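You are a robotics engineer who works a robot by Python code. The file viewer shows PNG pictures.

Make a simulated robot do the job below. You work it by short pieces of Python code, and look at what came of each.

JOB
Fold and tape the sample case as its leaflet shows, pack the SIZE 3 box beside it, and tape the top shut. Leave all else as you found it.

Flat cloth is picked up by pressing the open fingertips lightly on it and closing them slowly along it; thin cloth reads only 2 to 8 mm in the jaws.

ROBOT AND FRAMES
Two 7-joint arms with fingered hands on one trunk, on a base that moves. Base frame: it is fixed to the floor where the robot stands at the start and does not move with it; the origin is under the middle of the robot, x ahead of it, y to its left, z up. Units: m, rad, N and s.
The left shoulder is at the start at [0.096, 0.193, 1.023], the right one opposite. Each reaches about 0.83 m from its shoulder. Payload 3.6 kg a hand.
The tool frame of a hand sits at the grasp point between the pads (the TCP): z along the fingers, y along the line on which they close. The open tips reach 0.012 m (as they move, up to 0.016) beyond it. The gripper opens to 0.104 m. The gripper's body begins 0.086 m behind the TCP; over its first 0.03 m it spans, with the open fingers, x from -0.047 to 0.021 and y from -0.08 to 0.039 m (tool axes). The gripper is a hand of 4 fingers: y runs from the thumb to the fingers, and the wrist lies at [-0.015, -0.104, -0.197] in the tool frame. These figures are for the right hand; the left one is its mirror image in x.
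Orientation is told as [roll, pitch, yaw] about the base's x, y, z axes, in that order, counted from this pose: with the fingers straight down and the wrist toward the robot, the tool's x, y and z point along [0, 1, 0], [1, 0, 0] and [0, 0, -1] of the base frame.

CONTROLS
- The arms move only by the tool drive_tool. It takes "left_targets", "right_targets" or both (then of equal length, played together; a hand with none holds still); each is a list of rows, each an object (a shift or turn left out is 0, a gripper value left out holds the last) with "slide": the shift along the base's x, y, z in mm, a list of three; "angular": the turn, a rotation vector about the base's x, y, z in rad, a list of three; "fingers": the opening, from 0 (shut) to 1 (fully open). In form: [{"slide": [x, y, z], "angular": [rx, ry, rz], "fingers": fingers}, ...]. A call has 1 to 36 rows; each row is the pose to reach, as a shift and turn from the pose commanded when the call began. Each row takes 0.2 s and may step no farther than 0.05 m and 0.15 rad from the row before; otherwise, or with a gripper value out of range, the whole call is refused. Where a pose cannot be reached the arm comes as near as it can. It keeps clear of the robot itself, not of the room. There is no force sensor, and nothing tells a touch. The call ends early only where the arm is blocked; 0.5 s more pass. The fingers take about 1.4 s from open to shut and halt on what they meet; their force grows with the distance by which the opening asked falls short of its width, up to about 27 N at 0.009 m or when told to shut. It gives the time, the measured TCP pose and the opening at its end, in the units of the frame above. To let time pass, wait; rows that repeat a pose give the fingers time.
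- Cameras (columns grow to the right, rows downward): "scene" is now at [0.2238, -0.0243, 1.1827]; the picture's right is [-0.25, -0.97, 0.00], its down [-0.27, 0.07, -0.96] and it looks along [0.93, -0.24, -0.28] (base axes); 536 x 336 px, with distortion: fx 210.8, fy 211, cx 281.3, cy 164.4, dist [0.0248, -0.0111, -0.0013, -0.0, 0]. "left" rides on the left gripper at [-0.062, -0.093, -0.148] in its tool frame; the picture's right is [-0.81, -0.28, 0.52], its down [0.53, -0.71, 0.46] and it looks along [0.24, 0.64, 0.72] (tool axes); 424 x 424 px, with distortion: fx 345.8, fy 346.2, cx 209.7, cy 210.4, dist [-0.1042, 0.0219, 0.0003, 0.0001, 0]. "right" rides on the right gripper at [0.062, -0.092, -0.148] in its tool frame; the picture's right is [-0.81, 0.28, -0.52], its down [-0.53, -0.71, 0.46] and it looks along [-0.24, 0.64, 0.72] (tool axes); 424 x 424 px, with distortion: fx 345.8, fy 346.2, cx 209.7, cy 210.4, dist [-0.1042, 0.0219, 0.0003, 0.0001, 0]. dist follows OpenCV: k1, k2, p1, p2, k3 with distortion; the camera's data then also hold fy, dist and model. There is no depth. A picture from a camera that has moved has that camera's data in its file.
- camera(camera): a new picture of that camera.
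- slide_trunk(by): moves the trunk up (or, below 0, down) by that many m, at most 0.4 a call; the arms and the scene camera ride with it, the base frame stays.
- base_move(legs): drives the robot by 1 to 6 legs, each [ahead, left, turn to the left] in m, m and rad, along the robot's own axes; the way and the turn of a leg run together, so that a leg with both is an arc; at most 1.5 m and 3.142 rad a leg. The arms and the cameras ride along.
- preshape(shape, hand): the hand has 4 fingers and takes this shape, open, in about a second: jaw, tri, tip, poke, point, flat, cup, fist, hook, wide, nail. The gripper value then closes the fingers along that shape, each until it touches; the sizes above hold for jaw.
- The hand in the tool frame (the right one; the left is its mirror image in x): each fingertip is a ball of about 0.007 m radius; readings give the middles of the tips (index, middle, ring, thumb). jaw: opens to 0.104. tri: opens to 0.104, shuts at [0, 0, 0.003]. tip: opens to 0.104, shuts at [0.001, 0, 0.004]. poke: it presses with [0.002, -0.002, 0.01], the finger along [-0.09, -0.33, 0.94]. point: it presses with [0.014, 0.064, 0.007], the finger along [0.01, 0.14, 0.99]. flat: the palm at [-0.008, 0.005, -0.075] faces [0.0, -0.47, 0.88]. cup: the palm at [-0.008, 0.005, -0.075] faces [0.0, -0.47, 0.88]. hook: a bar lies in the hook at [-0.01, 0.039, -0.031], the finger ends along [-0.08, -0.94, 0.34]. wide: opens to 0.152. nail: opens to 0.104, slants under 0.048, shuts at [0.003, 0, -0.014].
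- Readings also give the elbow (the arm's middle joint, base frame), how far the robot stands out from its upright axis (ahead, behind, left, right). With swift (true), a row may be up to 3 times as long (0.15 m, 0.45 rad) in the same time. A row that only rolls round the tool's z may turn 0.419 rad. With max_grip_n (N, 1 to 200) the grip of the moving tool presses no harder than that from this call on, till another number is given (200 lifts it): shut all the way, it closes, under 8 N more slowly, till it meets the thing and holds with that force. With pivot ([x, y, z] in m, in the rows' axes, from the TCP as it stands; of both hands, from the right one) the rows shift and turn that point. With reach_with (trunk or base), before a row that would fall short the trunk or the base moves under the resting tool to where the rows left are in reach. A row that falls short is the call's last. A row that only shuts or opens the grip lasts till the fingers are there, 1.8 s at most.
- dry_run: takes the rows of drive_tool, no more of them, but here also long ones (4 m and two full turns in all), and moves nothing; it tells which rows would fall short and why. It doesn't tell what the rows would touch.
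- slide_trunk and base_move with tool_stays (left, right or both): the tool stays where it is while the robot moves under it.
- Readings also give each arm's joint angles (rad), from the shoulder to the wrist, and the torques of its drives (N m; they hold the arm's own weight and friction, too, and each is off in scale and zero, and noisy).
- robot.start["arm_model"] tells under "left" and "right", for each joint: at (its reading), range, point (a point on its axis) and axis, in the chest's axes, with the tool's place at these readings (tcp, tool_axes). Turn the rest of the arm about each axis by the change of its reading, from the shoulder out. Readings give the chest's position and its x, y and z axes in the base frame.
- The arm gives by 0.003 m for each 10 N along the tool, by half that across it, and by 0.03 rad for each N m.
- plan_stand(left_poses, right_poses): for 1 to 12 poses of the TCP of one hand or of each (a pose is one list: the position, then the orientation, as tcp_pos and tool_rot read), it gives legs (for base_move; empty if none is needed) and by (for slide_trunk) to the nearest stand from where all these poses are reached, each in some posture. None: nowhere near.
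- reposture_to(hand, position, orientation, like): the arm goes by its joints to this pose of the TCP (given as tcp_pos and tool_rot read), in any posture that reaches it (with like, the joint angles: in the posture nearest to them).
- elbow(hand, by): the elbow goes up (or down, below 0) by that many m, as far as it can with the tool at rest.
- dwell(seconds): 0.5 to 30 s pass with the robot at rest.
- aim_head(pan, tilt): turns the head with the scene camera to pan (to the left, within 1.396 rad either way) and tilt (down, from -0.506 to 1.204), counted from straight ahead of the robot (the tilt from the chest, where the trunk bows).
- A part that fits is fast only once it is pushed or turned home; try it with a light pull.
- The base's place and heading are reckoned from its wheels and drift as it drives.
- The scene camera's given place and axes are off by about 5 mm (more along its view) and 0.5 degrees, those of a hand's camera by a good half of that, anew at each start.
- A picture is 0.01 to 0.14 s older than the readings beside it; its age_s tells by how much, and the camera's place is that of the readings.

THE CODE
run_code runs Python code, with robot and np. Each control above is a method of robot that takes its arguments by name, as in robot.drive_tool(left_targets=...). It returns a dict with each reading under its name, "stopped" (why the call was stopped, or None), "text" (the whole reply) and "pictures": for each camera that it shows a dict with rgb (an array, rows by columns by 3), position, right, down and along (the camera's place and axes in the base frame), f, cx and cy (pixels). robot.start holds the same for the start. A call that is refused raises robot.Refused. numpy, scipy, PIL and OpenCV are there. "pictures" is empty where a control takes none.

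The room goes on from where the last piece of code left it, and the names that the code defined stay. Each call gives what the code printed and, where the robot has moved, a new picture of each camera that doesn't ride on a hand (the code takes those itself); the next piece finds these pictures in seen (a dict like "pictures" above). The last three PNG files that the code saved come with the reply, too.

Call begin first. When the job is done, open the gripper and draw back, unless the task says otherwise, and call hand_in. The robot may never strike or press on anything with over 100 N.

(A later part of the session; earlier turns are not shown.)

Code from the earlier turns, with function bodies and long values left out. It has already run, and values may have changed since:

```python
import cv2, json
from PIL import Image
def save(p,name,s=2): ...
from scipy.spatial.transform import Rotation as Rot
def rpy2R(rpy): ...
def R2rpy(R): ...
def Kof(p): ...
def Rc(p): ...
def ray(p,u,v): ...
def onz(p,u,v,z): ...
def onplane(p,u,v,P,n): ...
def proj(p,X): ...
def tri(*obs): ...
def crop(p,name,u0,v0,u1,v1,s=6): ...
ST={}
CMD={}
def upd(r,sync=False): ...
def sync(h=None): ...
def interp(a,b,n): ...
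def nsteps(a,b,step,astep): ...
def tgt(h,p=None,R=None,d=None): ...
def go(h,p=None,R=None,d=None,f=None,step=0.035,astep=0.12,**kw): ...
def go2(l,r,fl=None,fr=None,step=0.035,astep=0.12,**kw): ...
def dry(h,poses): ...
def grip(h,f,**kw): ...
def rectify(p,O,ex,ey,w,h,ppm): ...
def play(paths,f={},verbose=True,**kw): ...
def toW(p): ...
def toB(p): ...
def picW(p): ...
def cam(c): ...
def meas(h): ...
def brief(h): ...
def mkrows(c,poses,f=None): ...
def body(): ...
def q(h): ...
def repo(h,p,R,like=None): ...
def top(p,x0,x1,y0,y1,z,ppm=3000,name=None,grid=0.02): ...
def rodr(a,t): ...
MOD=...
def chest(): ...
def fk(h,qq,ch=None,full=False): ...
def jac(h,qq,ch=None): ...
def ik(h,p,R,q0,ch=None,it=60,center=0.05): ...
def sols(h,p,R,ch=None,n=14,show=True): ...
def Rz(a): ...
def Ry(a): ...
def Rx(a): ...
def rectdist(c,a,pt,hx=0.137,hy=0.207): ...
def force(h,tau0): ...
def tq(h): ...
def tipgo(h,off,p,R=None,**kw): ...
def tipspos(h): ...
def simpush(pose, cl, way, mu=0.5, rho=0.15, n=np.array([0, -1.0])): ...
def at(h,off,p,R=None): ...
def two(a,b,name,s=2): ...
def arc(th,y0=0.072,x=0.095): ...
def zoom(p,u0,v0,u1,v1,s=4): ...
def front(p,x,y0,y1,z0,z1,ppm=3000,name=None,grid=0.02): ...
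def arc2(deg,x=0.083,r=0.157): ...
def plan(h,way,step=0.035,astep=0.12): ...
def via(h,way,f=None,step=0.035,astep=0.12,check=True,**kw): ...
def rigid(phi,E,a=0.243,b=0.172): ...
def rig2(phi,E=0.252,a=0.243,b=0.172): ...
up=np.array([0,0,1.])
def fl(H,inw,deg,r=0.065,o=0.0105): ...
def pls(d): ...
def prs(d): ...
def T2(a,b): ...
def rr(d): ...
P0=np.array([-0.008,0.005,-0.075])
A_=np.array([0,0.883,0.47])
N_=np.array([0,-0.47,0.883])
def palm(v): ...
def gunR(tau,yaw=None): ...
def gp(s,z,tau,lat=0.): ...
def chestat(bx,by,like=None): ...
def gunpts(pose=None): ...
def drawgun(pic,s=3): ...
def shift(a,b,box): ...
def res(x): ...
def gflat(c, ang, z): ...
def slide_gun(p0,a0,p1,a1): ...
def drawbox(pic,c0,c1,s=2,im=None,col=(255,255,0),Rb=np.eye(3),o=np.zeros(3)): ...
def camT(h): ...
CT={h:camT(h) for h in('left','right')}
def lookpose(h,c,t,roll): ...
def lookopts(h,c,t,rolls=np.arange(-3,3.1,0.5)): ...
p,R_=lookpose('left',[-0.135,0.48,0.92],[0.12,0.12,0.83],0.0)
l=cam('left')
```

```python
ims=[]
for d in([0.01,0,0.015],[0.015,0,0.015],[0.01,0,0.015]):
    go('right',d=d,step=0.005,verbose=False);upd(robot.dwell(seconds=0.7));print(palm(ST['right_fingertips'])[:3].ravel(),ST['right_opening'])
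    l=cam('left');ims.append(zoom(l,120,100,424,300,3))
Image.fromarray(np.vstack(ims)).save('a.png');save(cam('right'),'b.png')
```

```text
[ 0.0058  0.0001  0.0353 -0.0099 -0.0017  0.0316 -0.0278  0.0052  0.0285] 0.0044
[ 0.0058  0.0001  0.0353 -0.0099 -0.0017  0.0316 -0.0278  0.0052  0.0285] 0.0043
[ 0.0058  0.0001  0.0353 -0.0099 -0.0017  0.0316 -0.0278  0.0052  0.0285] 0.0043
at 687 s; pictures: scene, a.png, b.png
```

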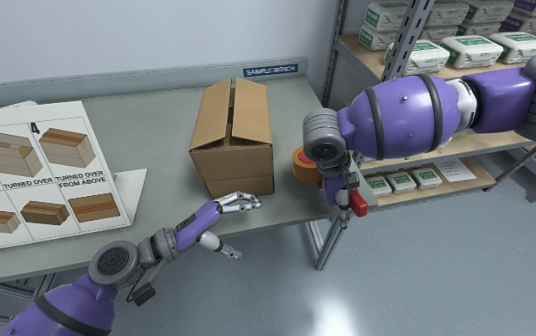

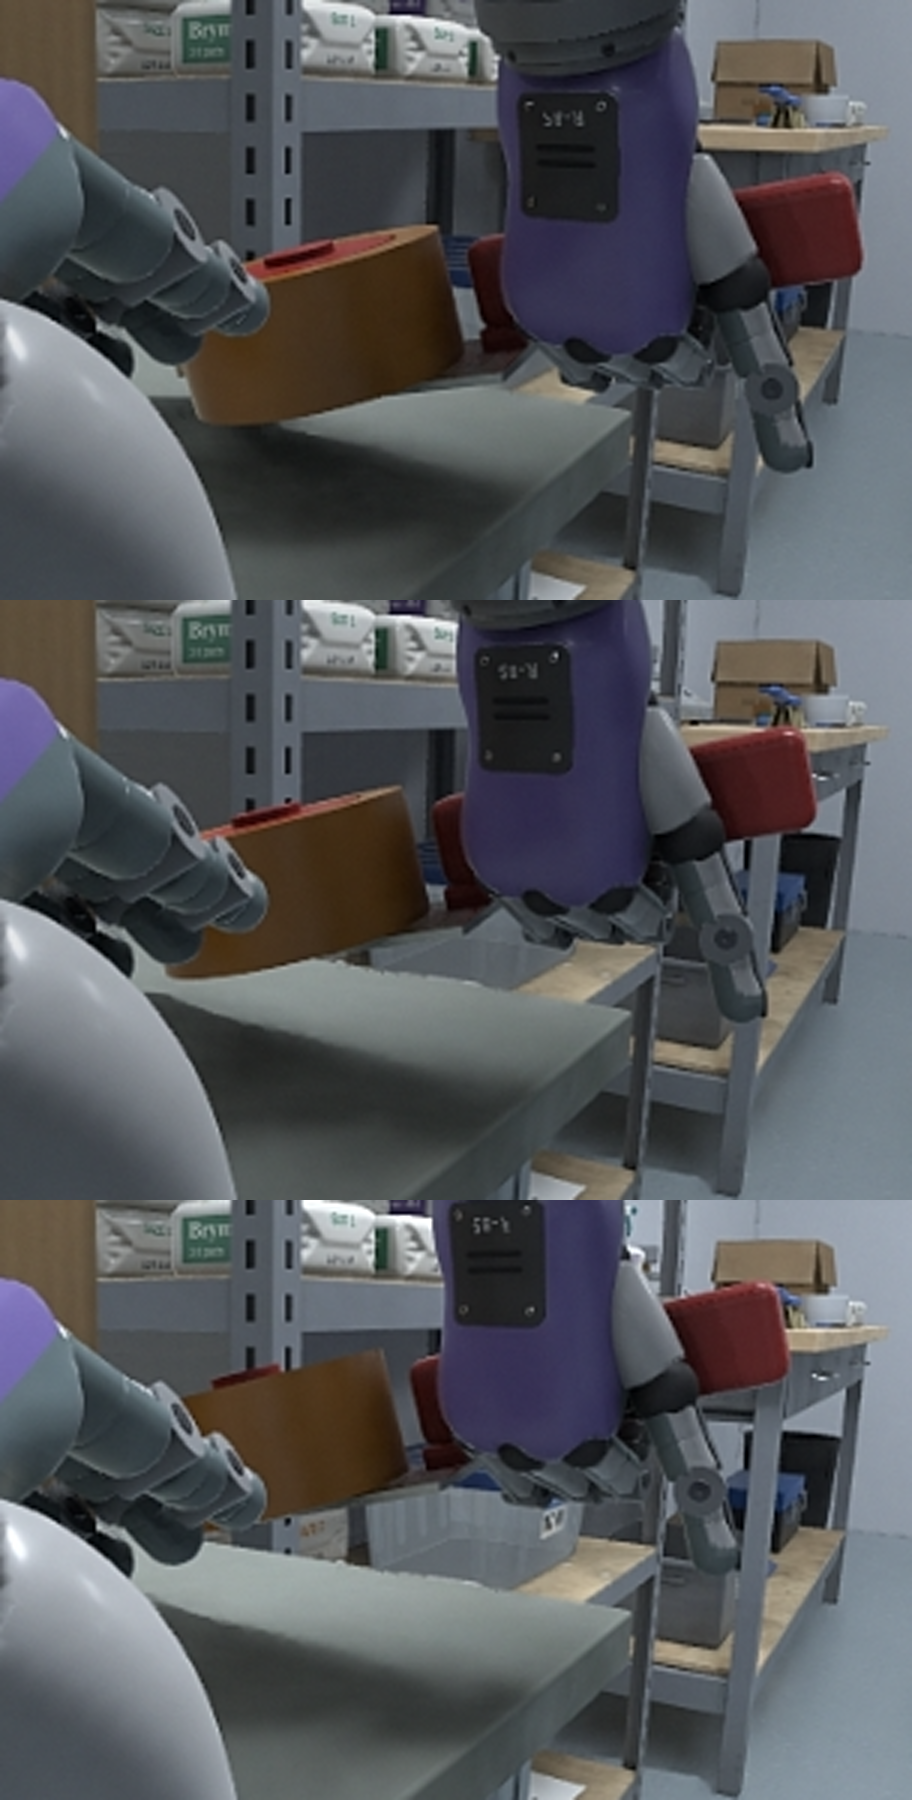

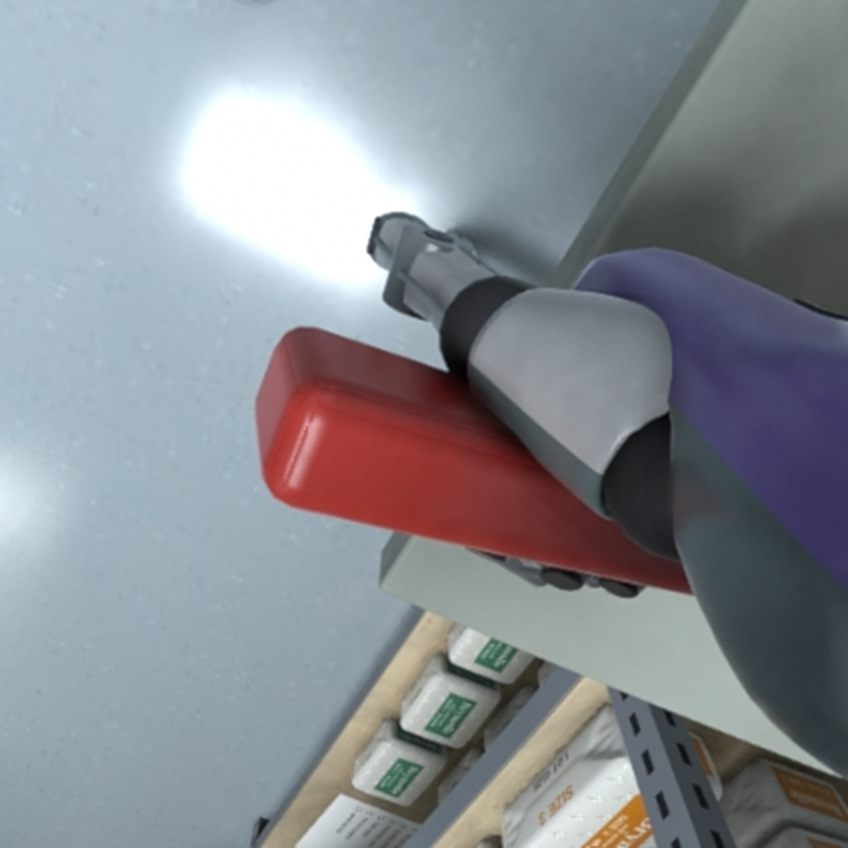

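```python
p,R_=lookpose('left',[-0.135,0.48,0.94],[0.24,0.16,0.80],0.0);print(p,R2rpy(R_))
via('left',[(p,R_)])
L1=cam('left');R1=cam('right');S1=cam('scene');POSE1=meas('right')
def Rgun(yaw,pitch,roll): return Rz(yaw)@Ry(pitch)@Rx(roll)
Rg=Rgun(0.17,0.24,0.0);hp=POSE1[0]+POSE1[1]@(P0+[0.008,0,0]+0.008*A_+0.017*N_)
GR=POSE1[1].T@Rg;GO=POSE1[1].T@(hp+Rg@[0.225,-0.0315,0]-POSE1[0])
Image.fromarray(np.hstack([drawgun(L1,2),drawgun(R1,2)])).save('a.png');Image.fromarray(drawgun(S1,6)[100*6:260*6,260*6:420*6]).save('b.png')
```

```text
[-0.01    0.3711  0.8563] [-0.7385 -0.5331 -0.3804]
left: p=[-0.0086  0.3719  0.8564] rpy=[-0.739 -0.527 -0.384] open=0.0972 err=[1.4 0.8 0.1] aerr=[ 0.002  0.006 -0.004]
at 692 s; pictures: scene, a.png, b.png
```

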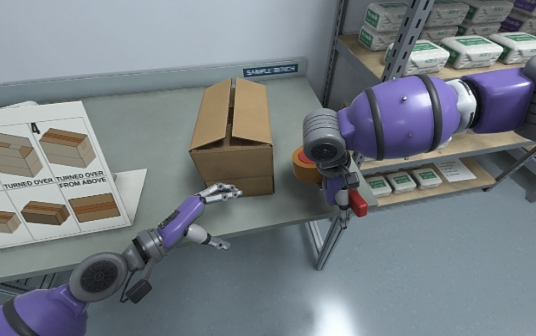

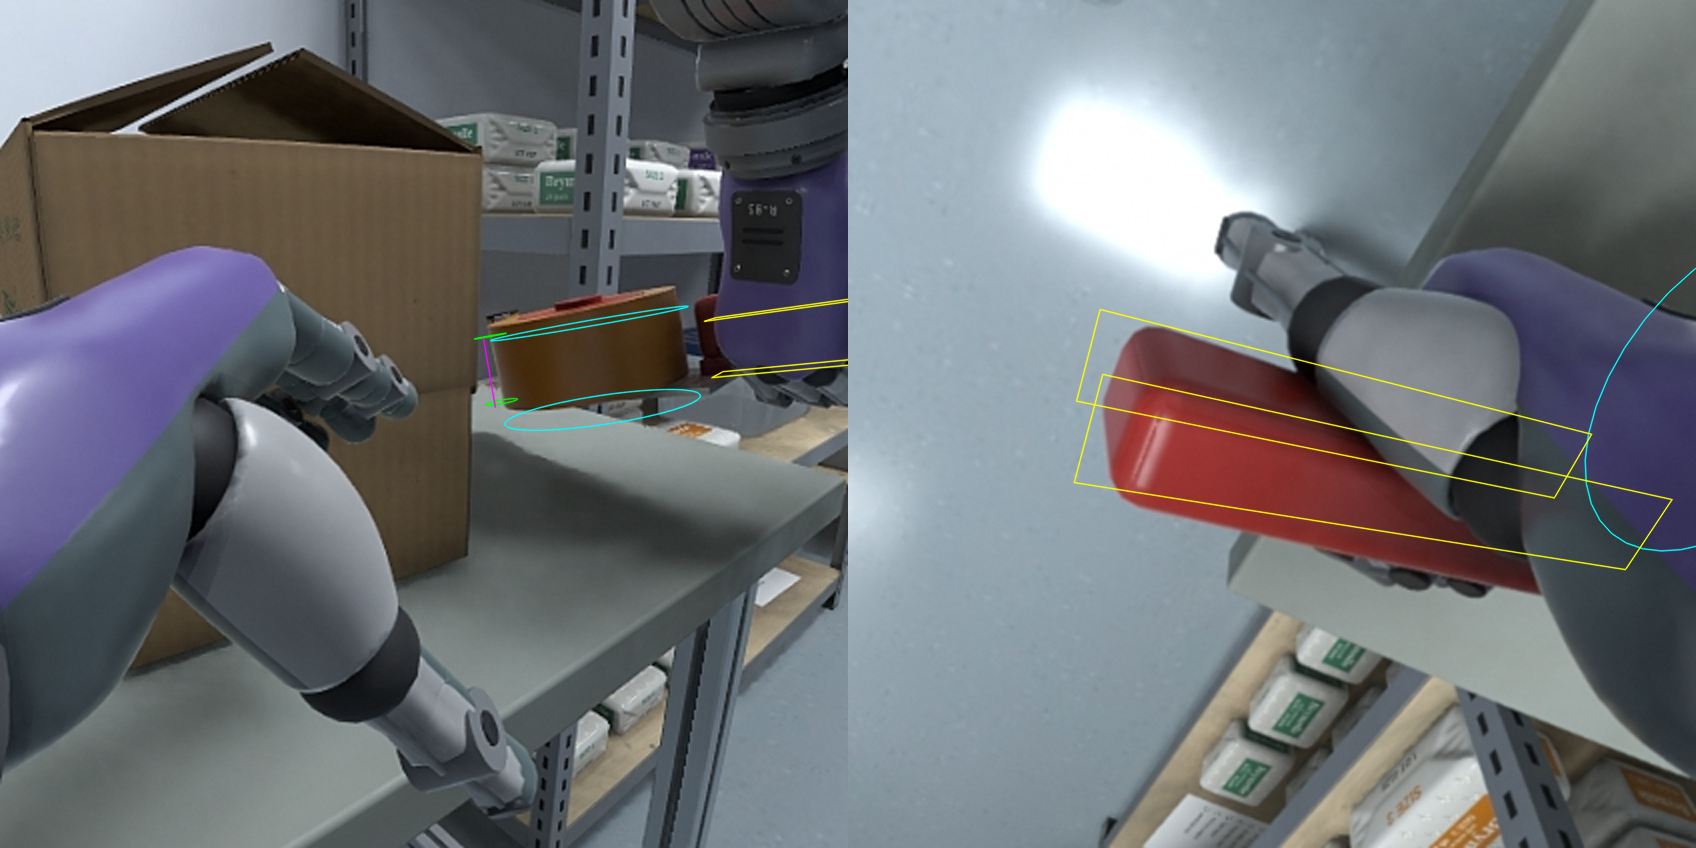

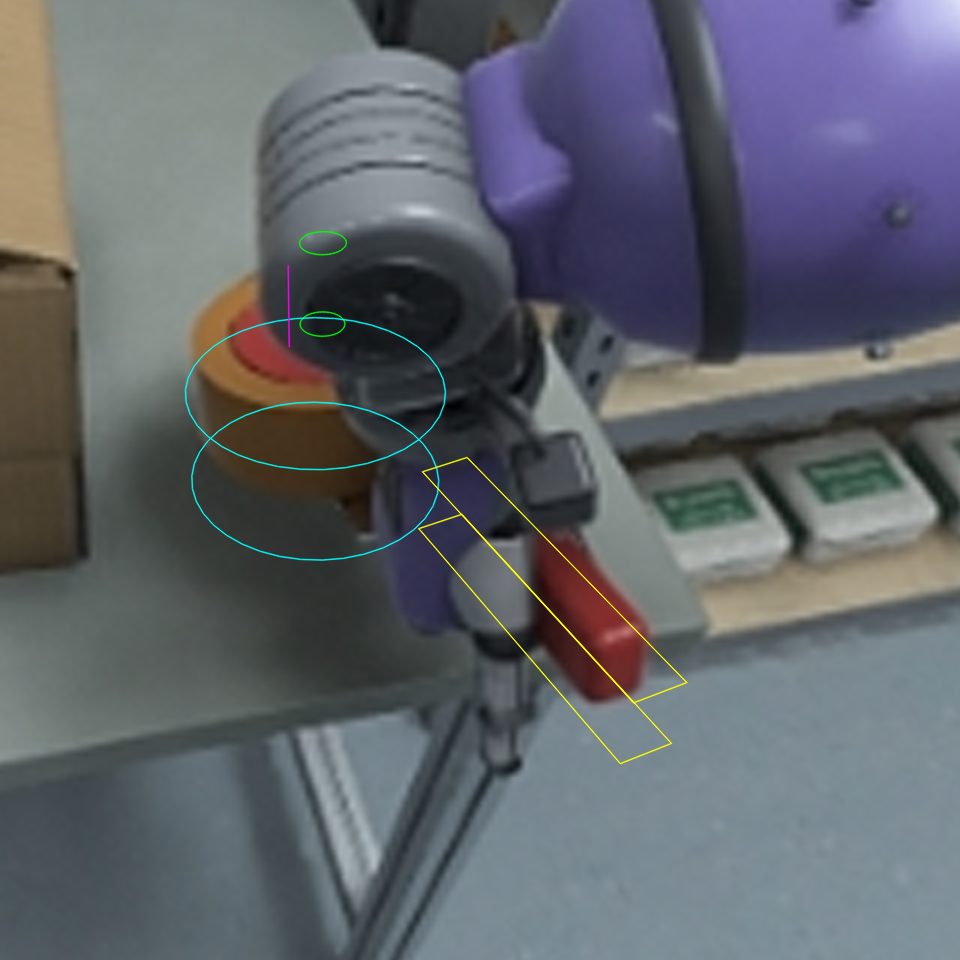

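```python
Rg=Rgun(0.13,0.26,0.05);hp=POSE1[0]+POSE1[1]@(P0+[0.008,0,0]+0.004*A_+0.019*N_)
GR=POSE1[1].T@Rg;GO=POSE1[1].T@(hp+Rg@[0.231,-0.0315,0]-POSE1[0])
print(gunpts()[0])
def gpose(o,Rg): R=Rg@GR.T;return np.array(o)-R@GO,R
def gway(way,step=0.02,astep=0.08):
    c=gunpts(CMD['right']);out=[]
    for o,Rg in way:
        b=(np.array(o,float),Rg);n=max(nsteps(c,b,step,astep),nsteps(gpose(*c),gpose(*b),0.04,astep));out+=[gpose(x[0],x[1]) for x in interp(c,b,n)];c=b
    return out
def simik(h,P,ch=None,q0=None,every=3):
    qq=np.array(ST[h+'_joint angles']) if q0 is None else q0
    for i,(p,R) in enumerate(P):
        qq,e,mg,pts=ik(h,p,R,qq,ch)
        if i%every==0 or i==len(P)-1 or e>0.003: print(i,qq.round(2),round(e,4),round(mg,2),'el',pts[3].round(2),'wr',pts[5].round(2))
P=gway([([0.22,0.12,0.835],gunR(55,0)),([0.16,0.13,0.83],gunR(0,0))])
print(len(P));simik('right',P);print(dry('right',P[::-1][::2][::-1]));q('right');print(MOD['right']['rng'])
```

```text
[0.2048 0.1127 0.8346]
33
0 [ 2.03  0.79 -1.92  2.01  1.37 -1.62 -0.15] 0.0 0.39 el [-0.1  -0.07  1.16] wr [0.01 0.18 1.06]
3 [ 2.02  0.85 -1.82  1.96  1.52 -1.53 -0.21] 0.0 0.48 el [-0.11 -0.08  1.16] wr [0.03 0.16 1.08]
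6 [ 1.98  0.92 -1.73  1.9   1.68 -1.45 -0.28] 0.0 0.55 el [-0.13 -0.1   1.15] wr [0.05 0.12 1.1 ]
9 [ 1.92  0.97 -1.62  1.83  1.84 -1.4  -0.35] 0.0 0.61 el [-0.14 -0.11  1.14] wr [0.07 0.09 1.1 ]
12 [ 1.81  1.02 -1.47  1.75  1.99 -1.37 -0.41] 0.0 0.64 el [-0.15 -0.12  1.13] wr [0.08 0.05 1.1 ]
15 [ 1.61  1.04 -1.22  1.67  2.1  -1.38 -0.45] 0.0 0.62 el [-0.17 -0.12  1.1 ] wr [0.08 0.02 1.09]
18 [ 1.32  1.   -0.85  1.59  2.15 -1.44 -0.44] 0.0 0.57 el [-0.18 -0.12  1.06] wr [ 0.09 -0.02  1.08]
21 [ 1.23  0.9  -0.64  1.49  2.19 -1.54 -0.33] 0.0 0.47 el [-0.18 -0.1   1.04] wr [ 0.1  -0.04  1.07]
24 [ 1.4   0.8  -0.71  1.27  2.24 -1.71 -0.13] 0.0 0.3 el [-0.14 -0.08  1.05] wr [ 0.14 -0.03  1.09]
27 [ 1.59  0.66 -0.83  0.95  2.32 -1.86 -0.  ] 0.0001 0.15 el [-0.1  -0.04  1.08] wr [ 0.19 -0.03  1.09]
30 [ 1.91  0.48 -1.59  0.42  2.86 -2.01 -0.09] 0.0088 0.0 el [-0.05  0.02  1.13] wr [ 0.23 -0.03  1.09]
31 [ 1.79  0.44 -0.97  0.42  2.37 -1.97  0.11] 0.0524 0.03 el [-0.05  0.02  1.11] wr [ 0.23 -0.03  1.09]
32 [ 1.76  0.43 -0.84  0.42  2.3  -1.95  0.22] 0.0735 0.05 el [-0.05  0.02  1.11] wr [ 0.23 -0.03  1.09]
right hand would fall short: row 16, 17 (row 16: joint 6 at its end (1 is at the shoulder); short by 0.006 m and 0.035 rad; no clear posture reaches the last pose from here; it does with the base 0.1 m ahead and 0.0 to the left; it does with the tool turned by [0.087, 0.209, -0.471] rad about the base axes; with reach_with the robot looks for a place from which the rows are in reach)
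right fingertips at the last pose, as now bent (base frame): [[0.991, -0.518, 1.072], [0.991, -0.524, 1.056], [0.99, -0.522, 1.038], [1.031, -0.458, 1.093]]
right [2.032, 0.766, -1.955, 2.026, 1.314, -1.651, -0.136] [14.99, 0.33, 7.34, 0.57, -0.5, -0.34, 0.12]
[[-1.1519  2.9671]
 [-0.4014  2.5656]
 [-2.5656  2.5656]
 [ 0.0349  2.5133]
 [-2.8623  2.8623]
 [-2.0071  2.0071]
 [-3.002   3.002 ]]
at 694 s; pictures: scene
```

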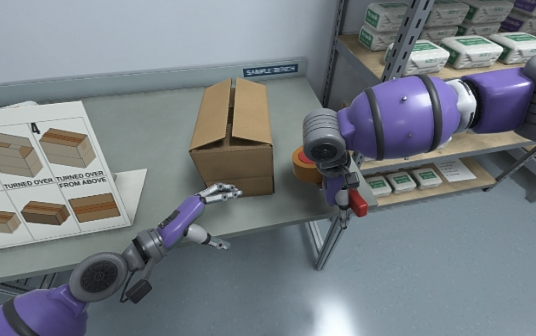

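```python
print([ (k,v) for k,v in ST.items() if 'stands' in k])
P=gway([([0.22,0.12,0.835],gunR(55,0))],astep=0.06)
play({'right':P});upd(robot.dwell(seconds=0.5));print(palm(ST['right_fingertips'])[:3].ravel(),ST['right_opening'])
L1=cam('left');R1=cam('right');S1=cam('scene')
Image.fromarray(np.hstack([drawgun(L1,2),drawgun(R1,2)])).save('a.png');Image.fromarray(drawgun(S1,6)[80*6:240*6,260*6:420*6]).save('b.png')
```

```text
[('stands out', [0.477, 0.26, 0.503, 0.46])]
right: p=[0.0165 0.1465 0.9551] rpy=[ 0.833 -0.151  1.024] open=0.0031 err=[ 0.  -0.3 -0.7] aerr=[0.004 0.001 0.001]
[ 0.0056 -0.0015  0.0342 -0.0096 -0.003   0.0301 -0.0265  0.0013  0.027 ] 0.0026
at 704 s; pictures: scene, a.png, b.png
```

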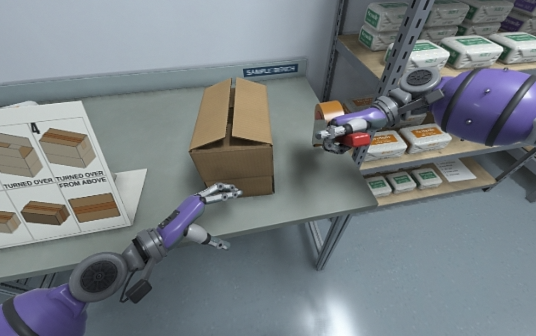

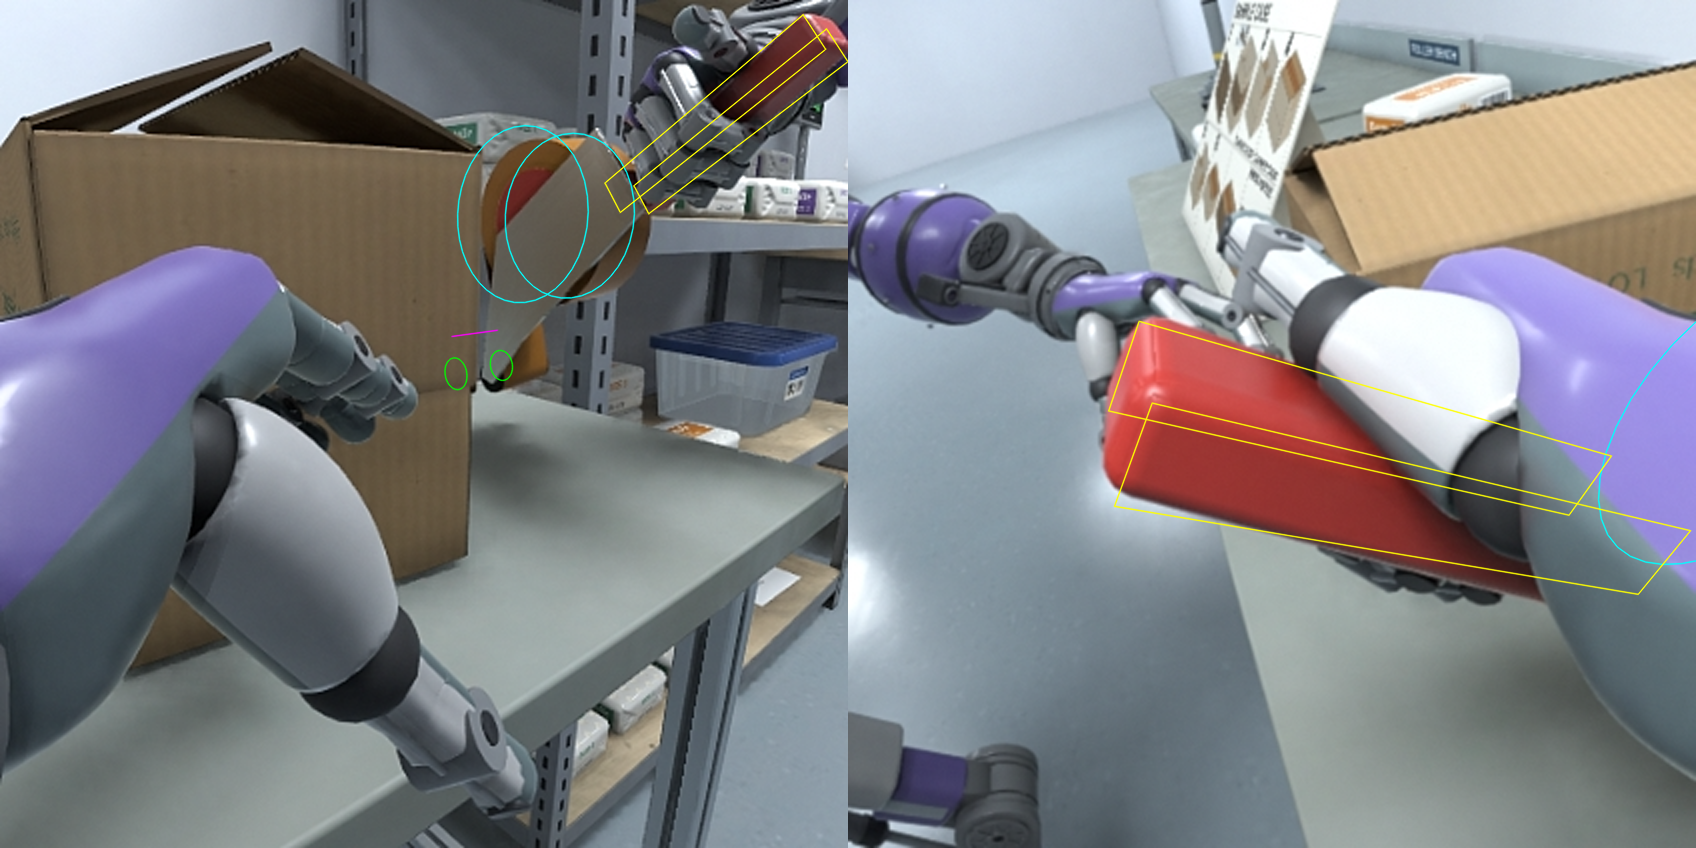

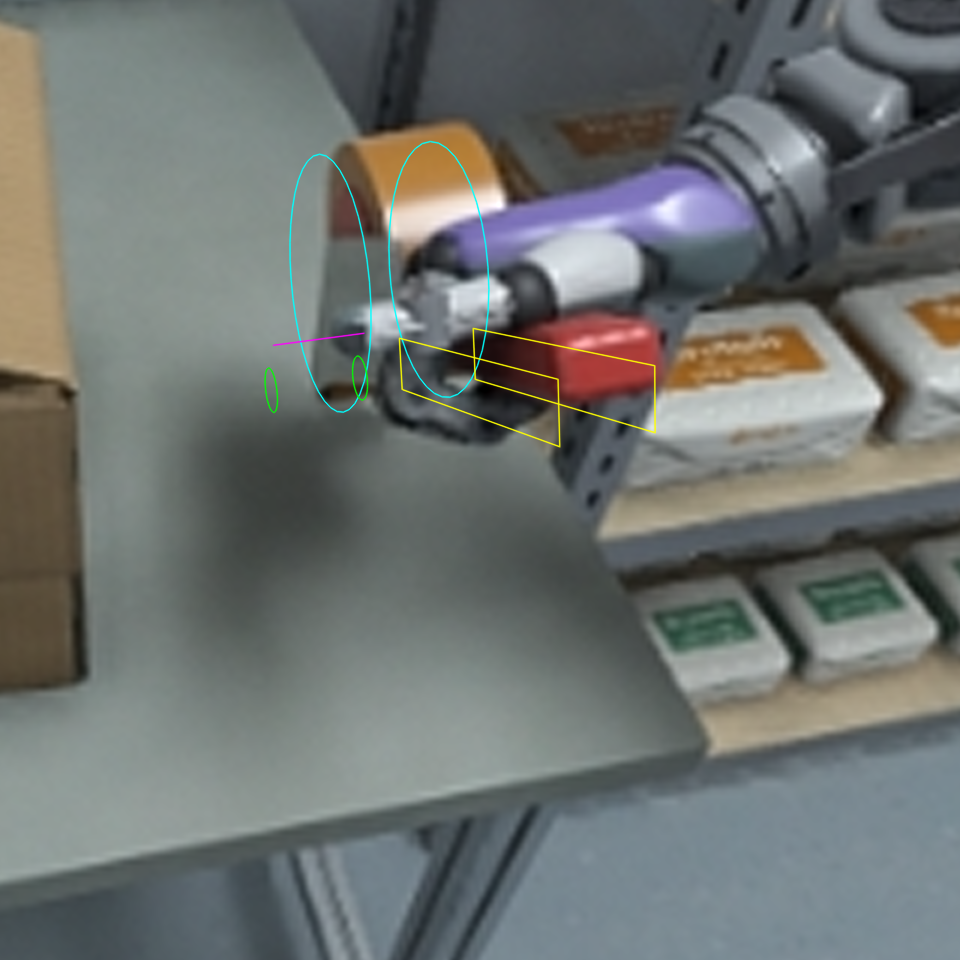

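```python
P=gway([([0.10,0.14,0.83],gunR(20,0))],astep=0.06)
print(dry('right',P)[:100])
play({'right':P});upd(robot.dwell(seconds=0.5));print(palm(ST['right_fingertips'])[:3].ravel(),ST['right_opening'])
p,R_=lookpose('left',[-0.135,0.46,0.94],[0.16,0.12,0.87],0.0);print(p,R2rpy(R_))
via('left',[(p,R_)])
L1=cam('left');R1=cam('right');S1=cam('scene')
Image.fromarray(drawgun(L1,3)).save('a.png');Image.fromarray(np.hstack([drawgun(S1,5)[70*5:240*5,260*5:430*5],drawgun(R1,2)[np.r_[0,0,0:848]]])).save('b.png')
```

```text
every row is in reach
right fingertips at the last pose, as now bent (base frame): [[0.85, -0.498, 1
right: p=[0.0027 0.1662 1.0453] rpy=[1.351 0.173 1.032] open=0.0017 err=[ 0.2 -0.6 -0.4] aerr=[ 0.002 -0.001  0.002]
[ 0.0059 -0.0028  0.0333 -0.011  -0.0038  0.0289 -0.0265 -0.0014  0.0246] 0.0017
[-0.0217  0.3269  0.8771] [-0.7876 -0.6486 -0.5028]
left: p=[-0.0211  0.3276  0.8768] rpy=[-0.785 -0.647 -0.502] open=0.0972 err=[ 0.6  0.8 -0.3] aerr=[0.003 0.    0.002]
at 713 s; pictures: scene, a.png, b.png
```

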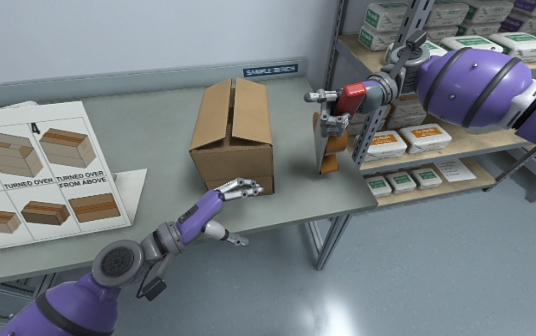

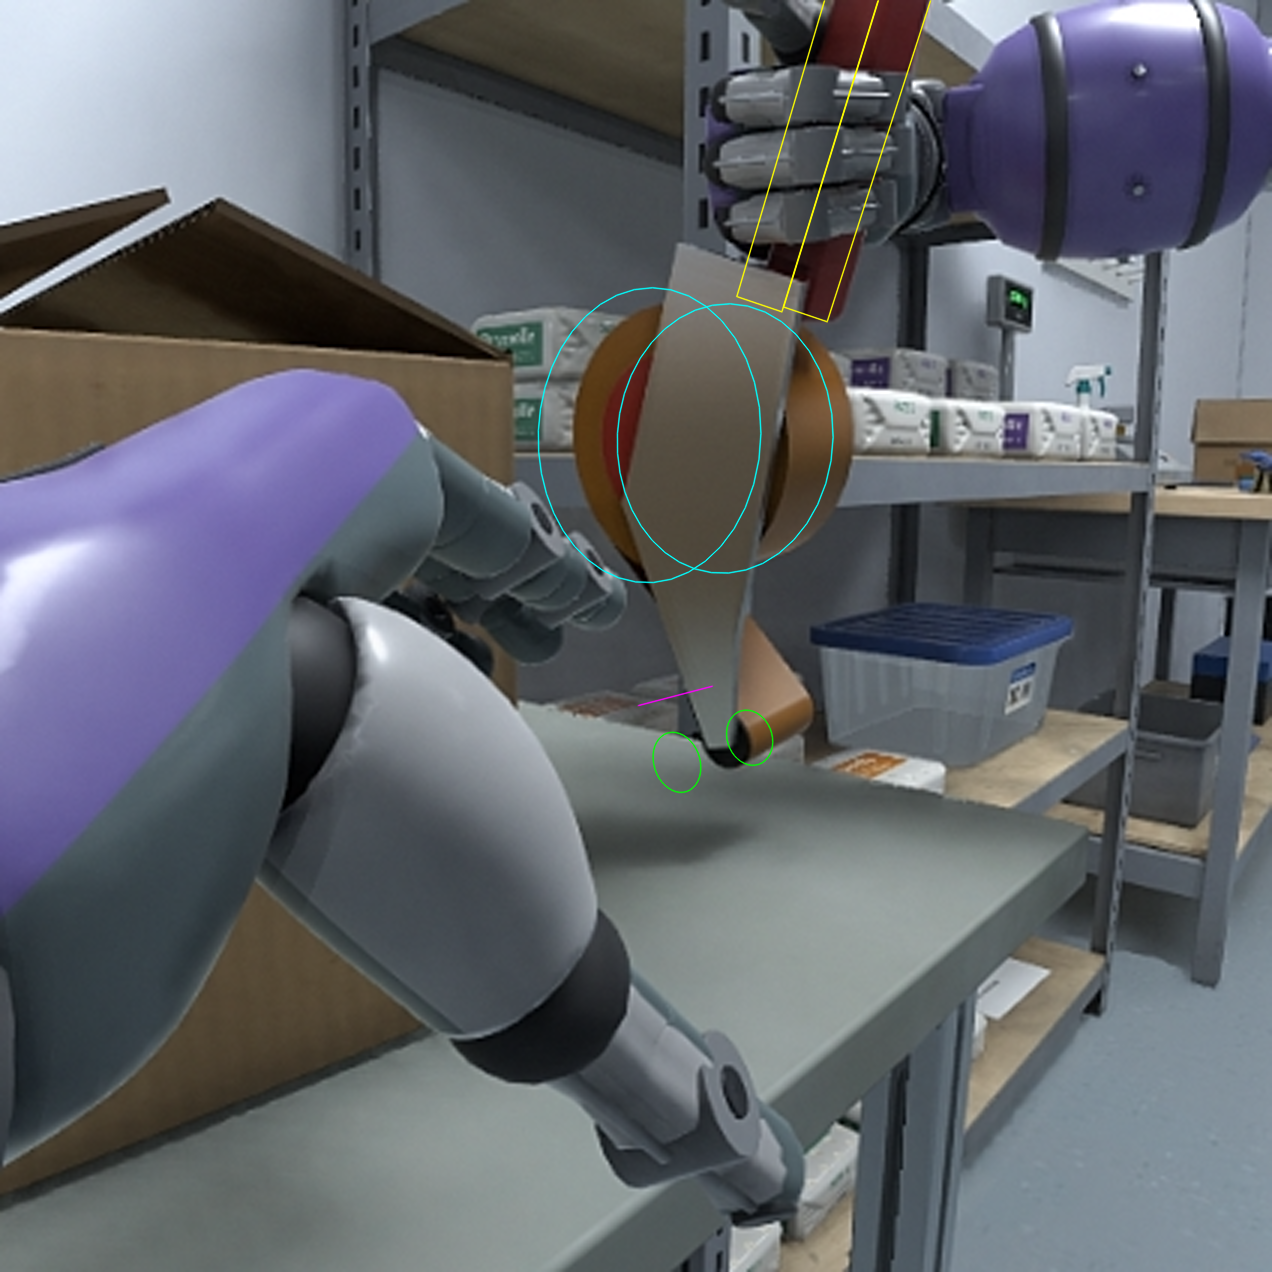

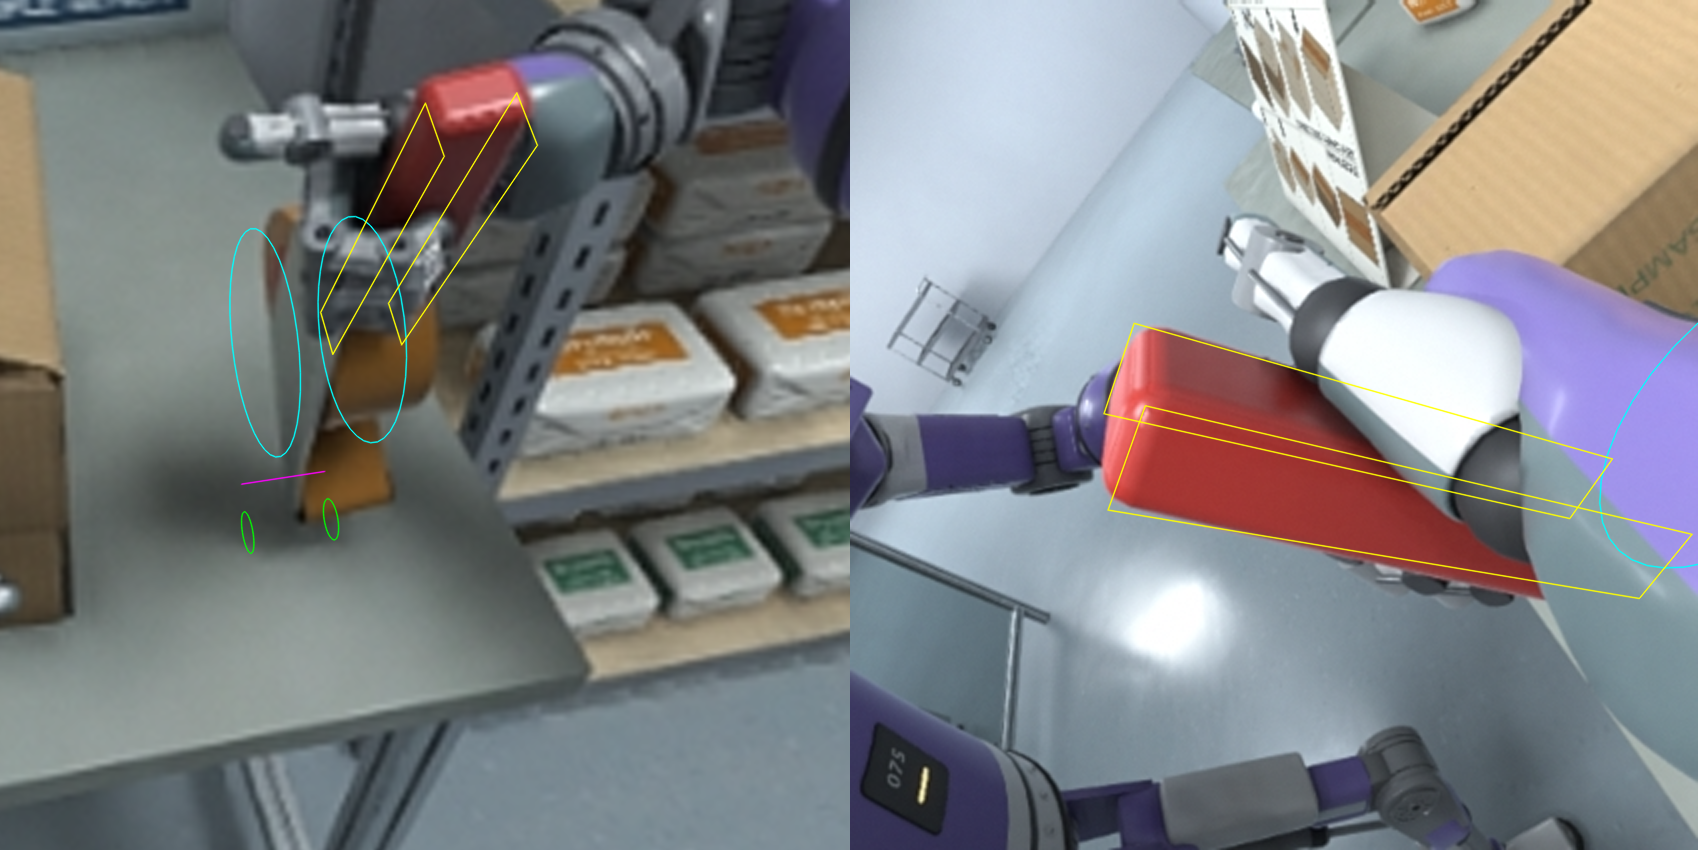

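```python
upd(robot.dwell(seconds=6));print(palm(ST['right_fingertips'])[:3].ravel(),ST['right_opening'])
L2=cam('left');R2=cam('right');S2=cam('scene')
def gz(p,u0,v0,u1,v1,s,g=10):
    im=zoom(p,u0,v0,u1,v1,s).copy()
    for u in range(-(-u0//g)*g,u1,g):
        x=int((u-u0+0.5)*s);cv2.line(im,(x,0),(x,8),(255,255,0),1);cv2.putText(im,str(u),(x-12,20),0,0.38,(255,255,0),1)
        for v in range(-(-v0//g)*g,v1,g): cv2.circle(im,(x,int((v-v0+0.5)*s)),1,(0,255,255),-1)
    for v in range(-(-v0//g)*g,v1,g):
        y=int((v-v0+0.5)*s);cv2.line(im,(0,y),(8,y),(255,255,0),1);cv2.putText(im,str(v),(10,y+4),0,0.38,(255,255,0),1)
    return im
Image.fromarray(np.hstack([gz(L1,180,70,300,270,6),gz(L2,180,70,300,270,6)])).save('a.png');Image.fromarray(gz(S2,295,75,385,185,10)).save('b.png')
```

```text
[ 0.0059 -0.0028  0.0333 -0.011  -0.0038  0.0289 -0.0265 -0.0014  0.0246] 0.0017
at 723 s; pictures: scene, a.png, b.png
```

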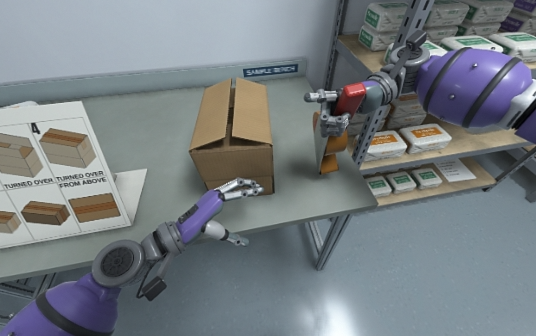

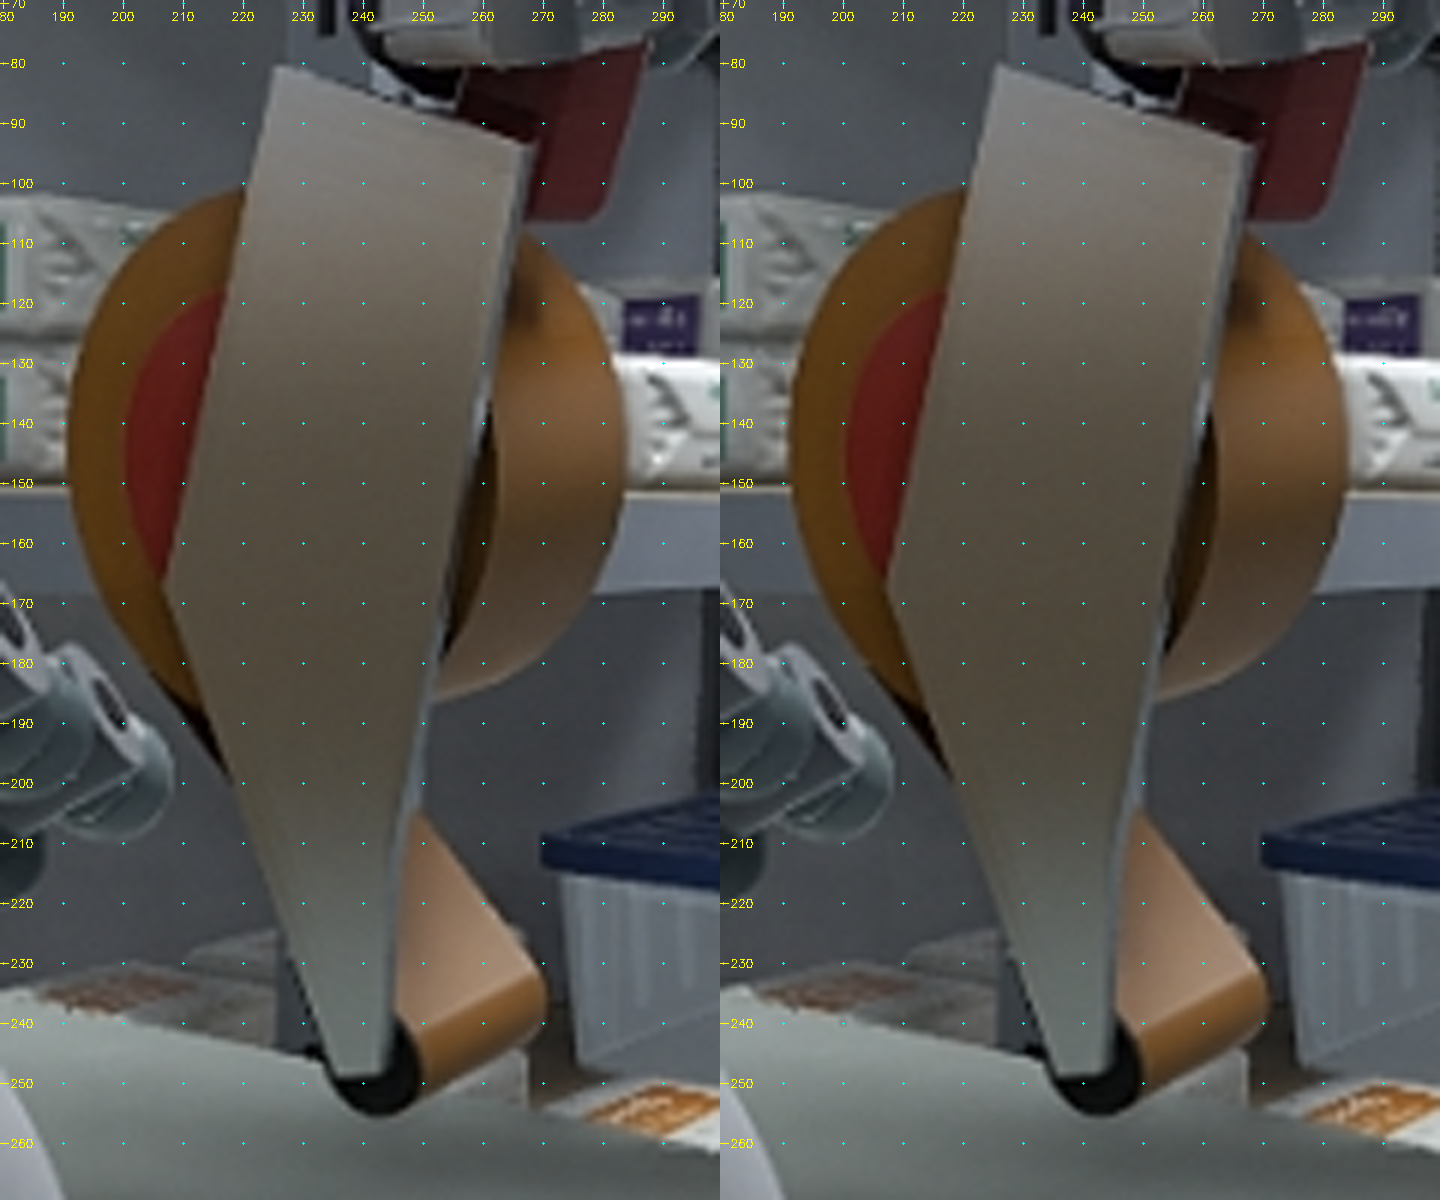

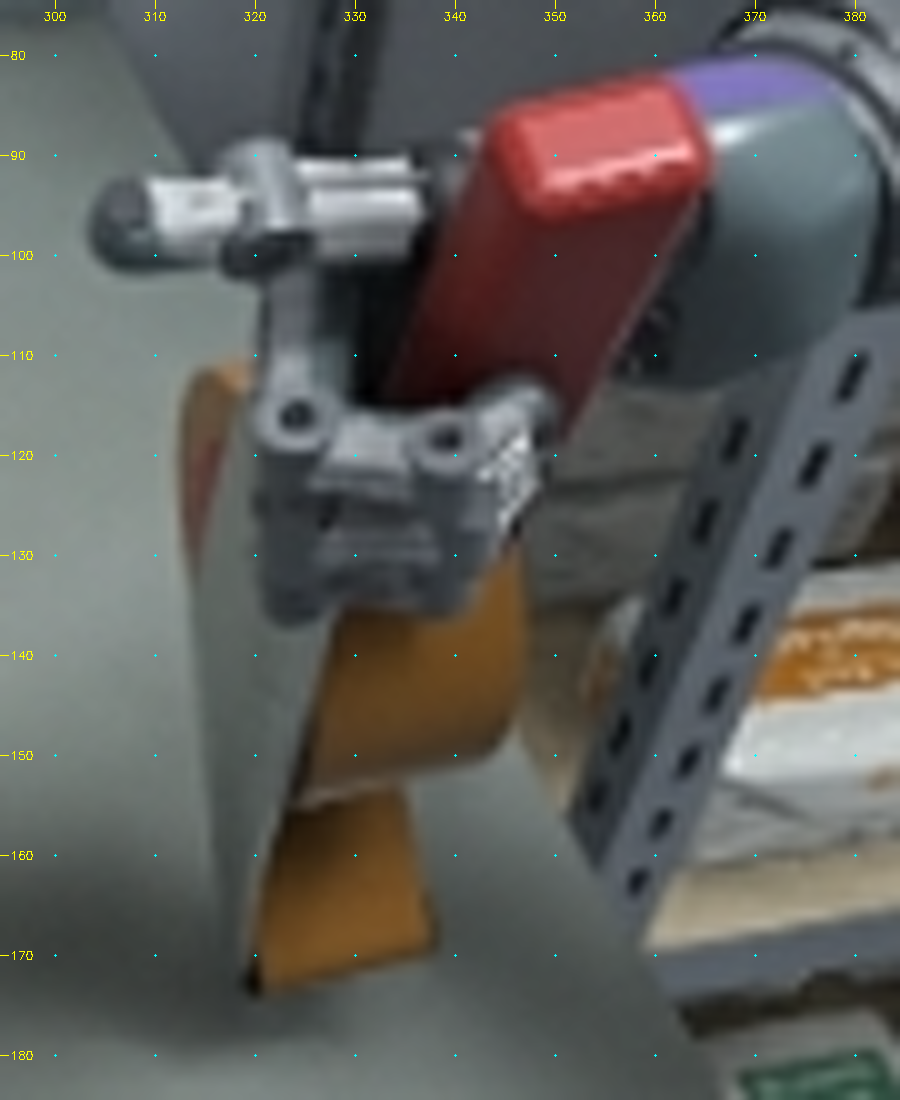

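```python
from scipy.optimize import least_squares
tt=np.linspace(0,2*np.pi,241)
def circ(c,r,w): return np.c_[c[0]+r*np.cos(tt),c[1]+r*np.sin(tt),w+0*tt]
CV={'RL':circ((-0.1067,0.0594),0.054,-0.024),'RR':circ((-0.1067,0.0594),0.054,0.024),'rL':circ((0,0),0.0115,-0.024),'rR':circ((0,0),0.0115,0.024)}
def pdist(uv,pt):
    a=uv[:-1];d=uv[1:]-a;t=np.clip(((pt-a)*d).sum(1)/((d*d).sum(1)+1e-12),0,1);f=a+t[:,None]*d;k=np.argmin(np.linalg.norm(f-pt,axis=1))
    return np.cross(d[k]/np.linalg.norm(d[k]),pt-f[k])
def fitgun(obs,prior=(0.03,0.3),show=True):
    # obs: (pic,pose,weight,{curve or 3d point:[pixels]})
    def res(x):
        Rr=Rot.from_rotvec(x[3:]).as_matrix();G=GR@Rr;O=GO+GR@x[:3];out=[]
        for pic,(p,R),w,D in obs:
            for k,pts in D.items():
                if isinstance(k,str):
                    uv=proj(pic,p+(O+CV[k]@G.T)@R.T);out+=[w*pdist(uv,np.array(q_,float)) for q_ in pts]
                else: out+=list(w*(proj(pic,p+R@(O+G@np.array(k)))[0]-pts))
        return np.r_[out,x[:3]/prior[0],x[3:]/prior[1]]
    best=None
    for x0 in([0,0,0,0,0,0],[0,0,0.025,0,-0.1,0],[0,0,-0.02,0,0.08,0]):
        s=least_squares(res,np.array(x0,float),x_scale=[.01]*3+[.1]*3,loss='soft_l1')
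        if best is None or s.cost<best.cost: best=s
    x=best.x
    if show: print('dx',x.round(4),'res',best.fun.round(1),'sd',np.sqrt(np.diag(np.linalg.inv(best.jac.T@best.jac))).round(4))
    return GR@Rot.from_rotvec(x[3:]).as_matrix(),GO+GR@x[:3]
PO=meas('right')
o1=(L2,PO,1.0,{'RL':[(220,101),(193,127),(190.8,143),(195,167),(205,183),(262.3,152),(260,167),(254,178)],'RR':[(270,112),(280,125),(283.8,143),(280,163),(268,179),(255,185.8)],'rL':[(249.3,248),(242.5,255.3),(236,251),(245,239.5)],'rR':[(270.3,235),(266,242.5)]})
o2=(S2,PO,0.3,{'rL':[(321,173.5)],'rR':[(338.2,168.5)],'RR':[(347,137)],'RL':[(312.3,120)]})
GR,GO=fitgun([o1,o2])
o,Rg=gunpts();print(o,Rg.round(3))
Image.fromarray(drawgun(L2,4)[0:1150,600:1400]).save('a.png');Image.fromarray(np.hstack([drawgun(S2,5)[70*5:240*5,260*5:430*5],drawgun(R2,2)[np.r_[0,0,0:848]]])).save('b.png')
```

```text
dx [ 0.0013  0.0074  0.0414 -0.05   -0.1078 -0.0003] res [-0.2  0.3  0.6 -0.  -0.8 -0.  -0.3  0.3  0.7 -0.5 -0.2  0.3  0.5 -0.6
  0.1  0.1 -0.2 -0.1 -0.6  0.8 -0.3  0.1  1.  -0.8  0.   0.2  1.4 -0.2
 -0.4 -0. ] sd [0.001  0.0018 0.0024 0.0145 0.0294 0.0179]
[0.108  0.0988 0.831 ] [[ 0.344  0.939  0.012]
 [-0.106  0.051 -0.993]
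 [-0.933  0.34   0.117]]
at 723 s; pictures: a.png, b.png
```

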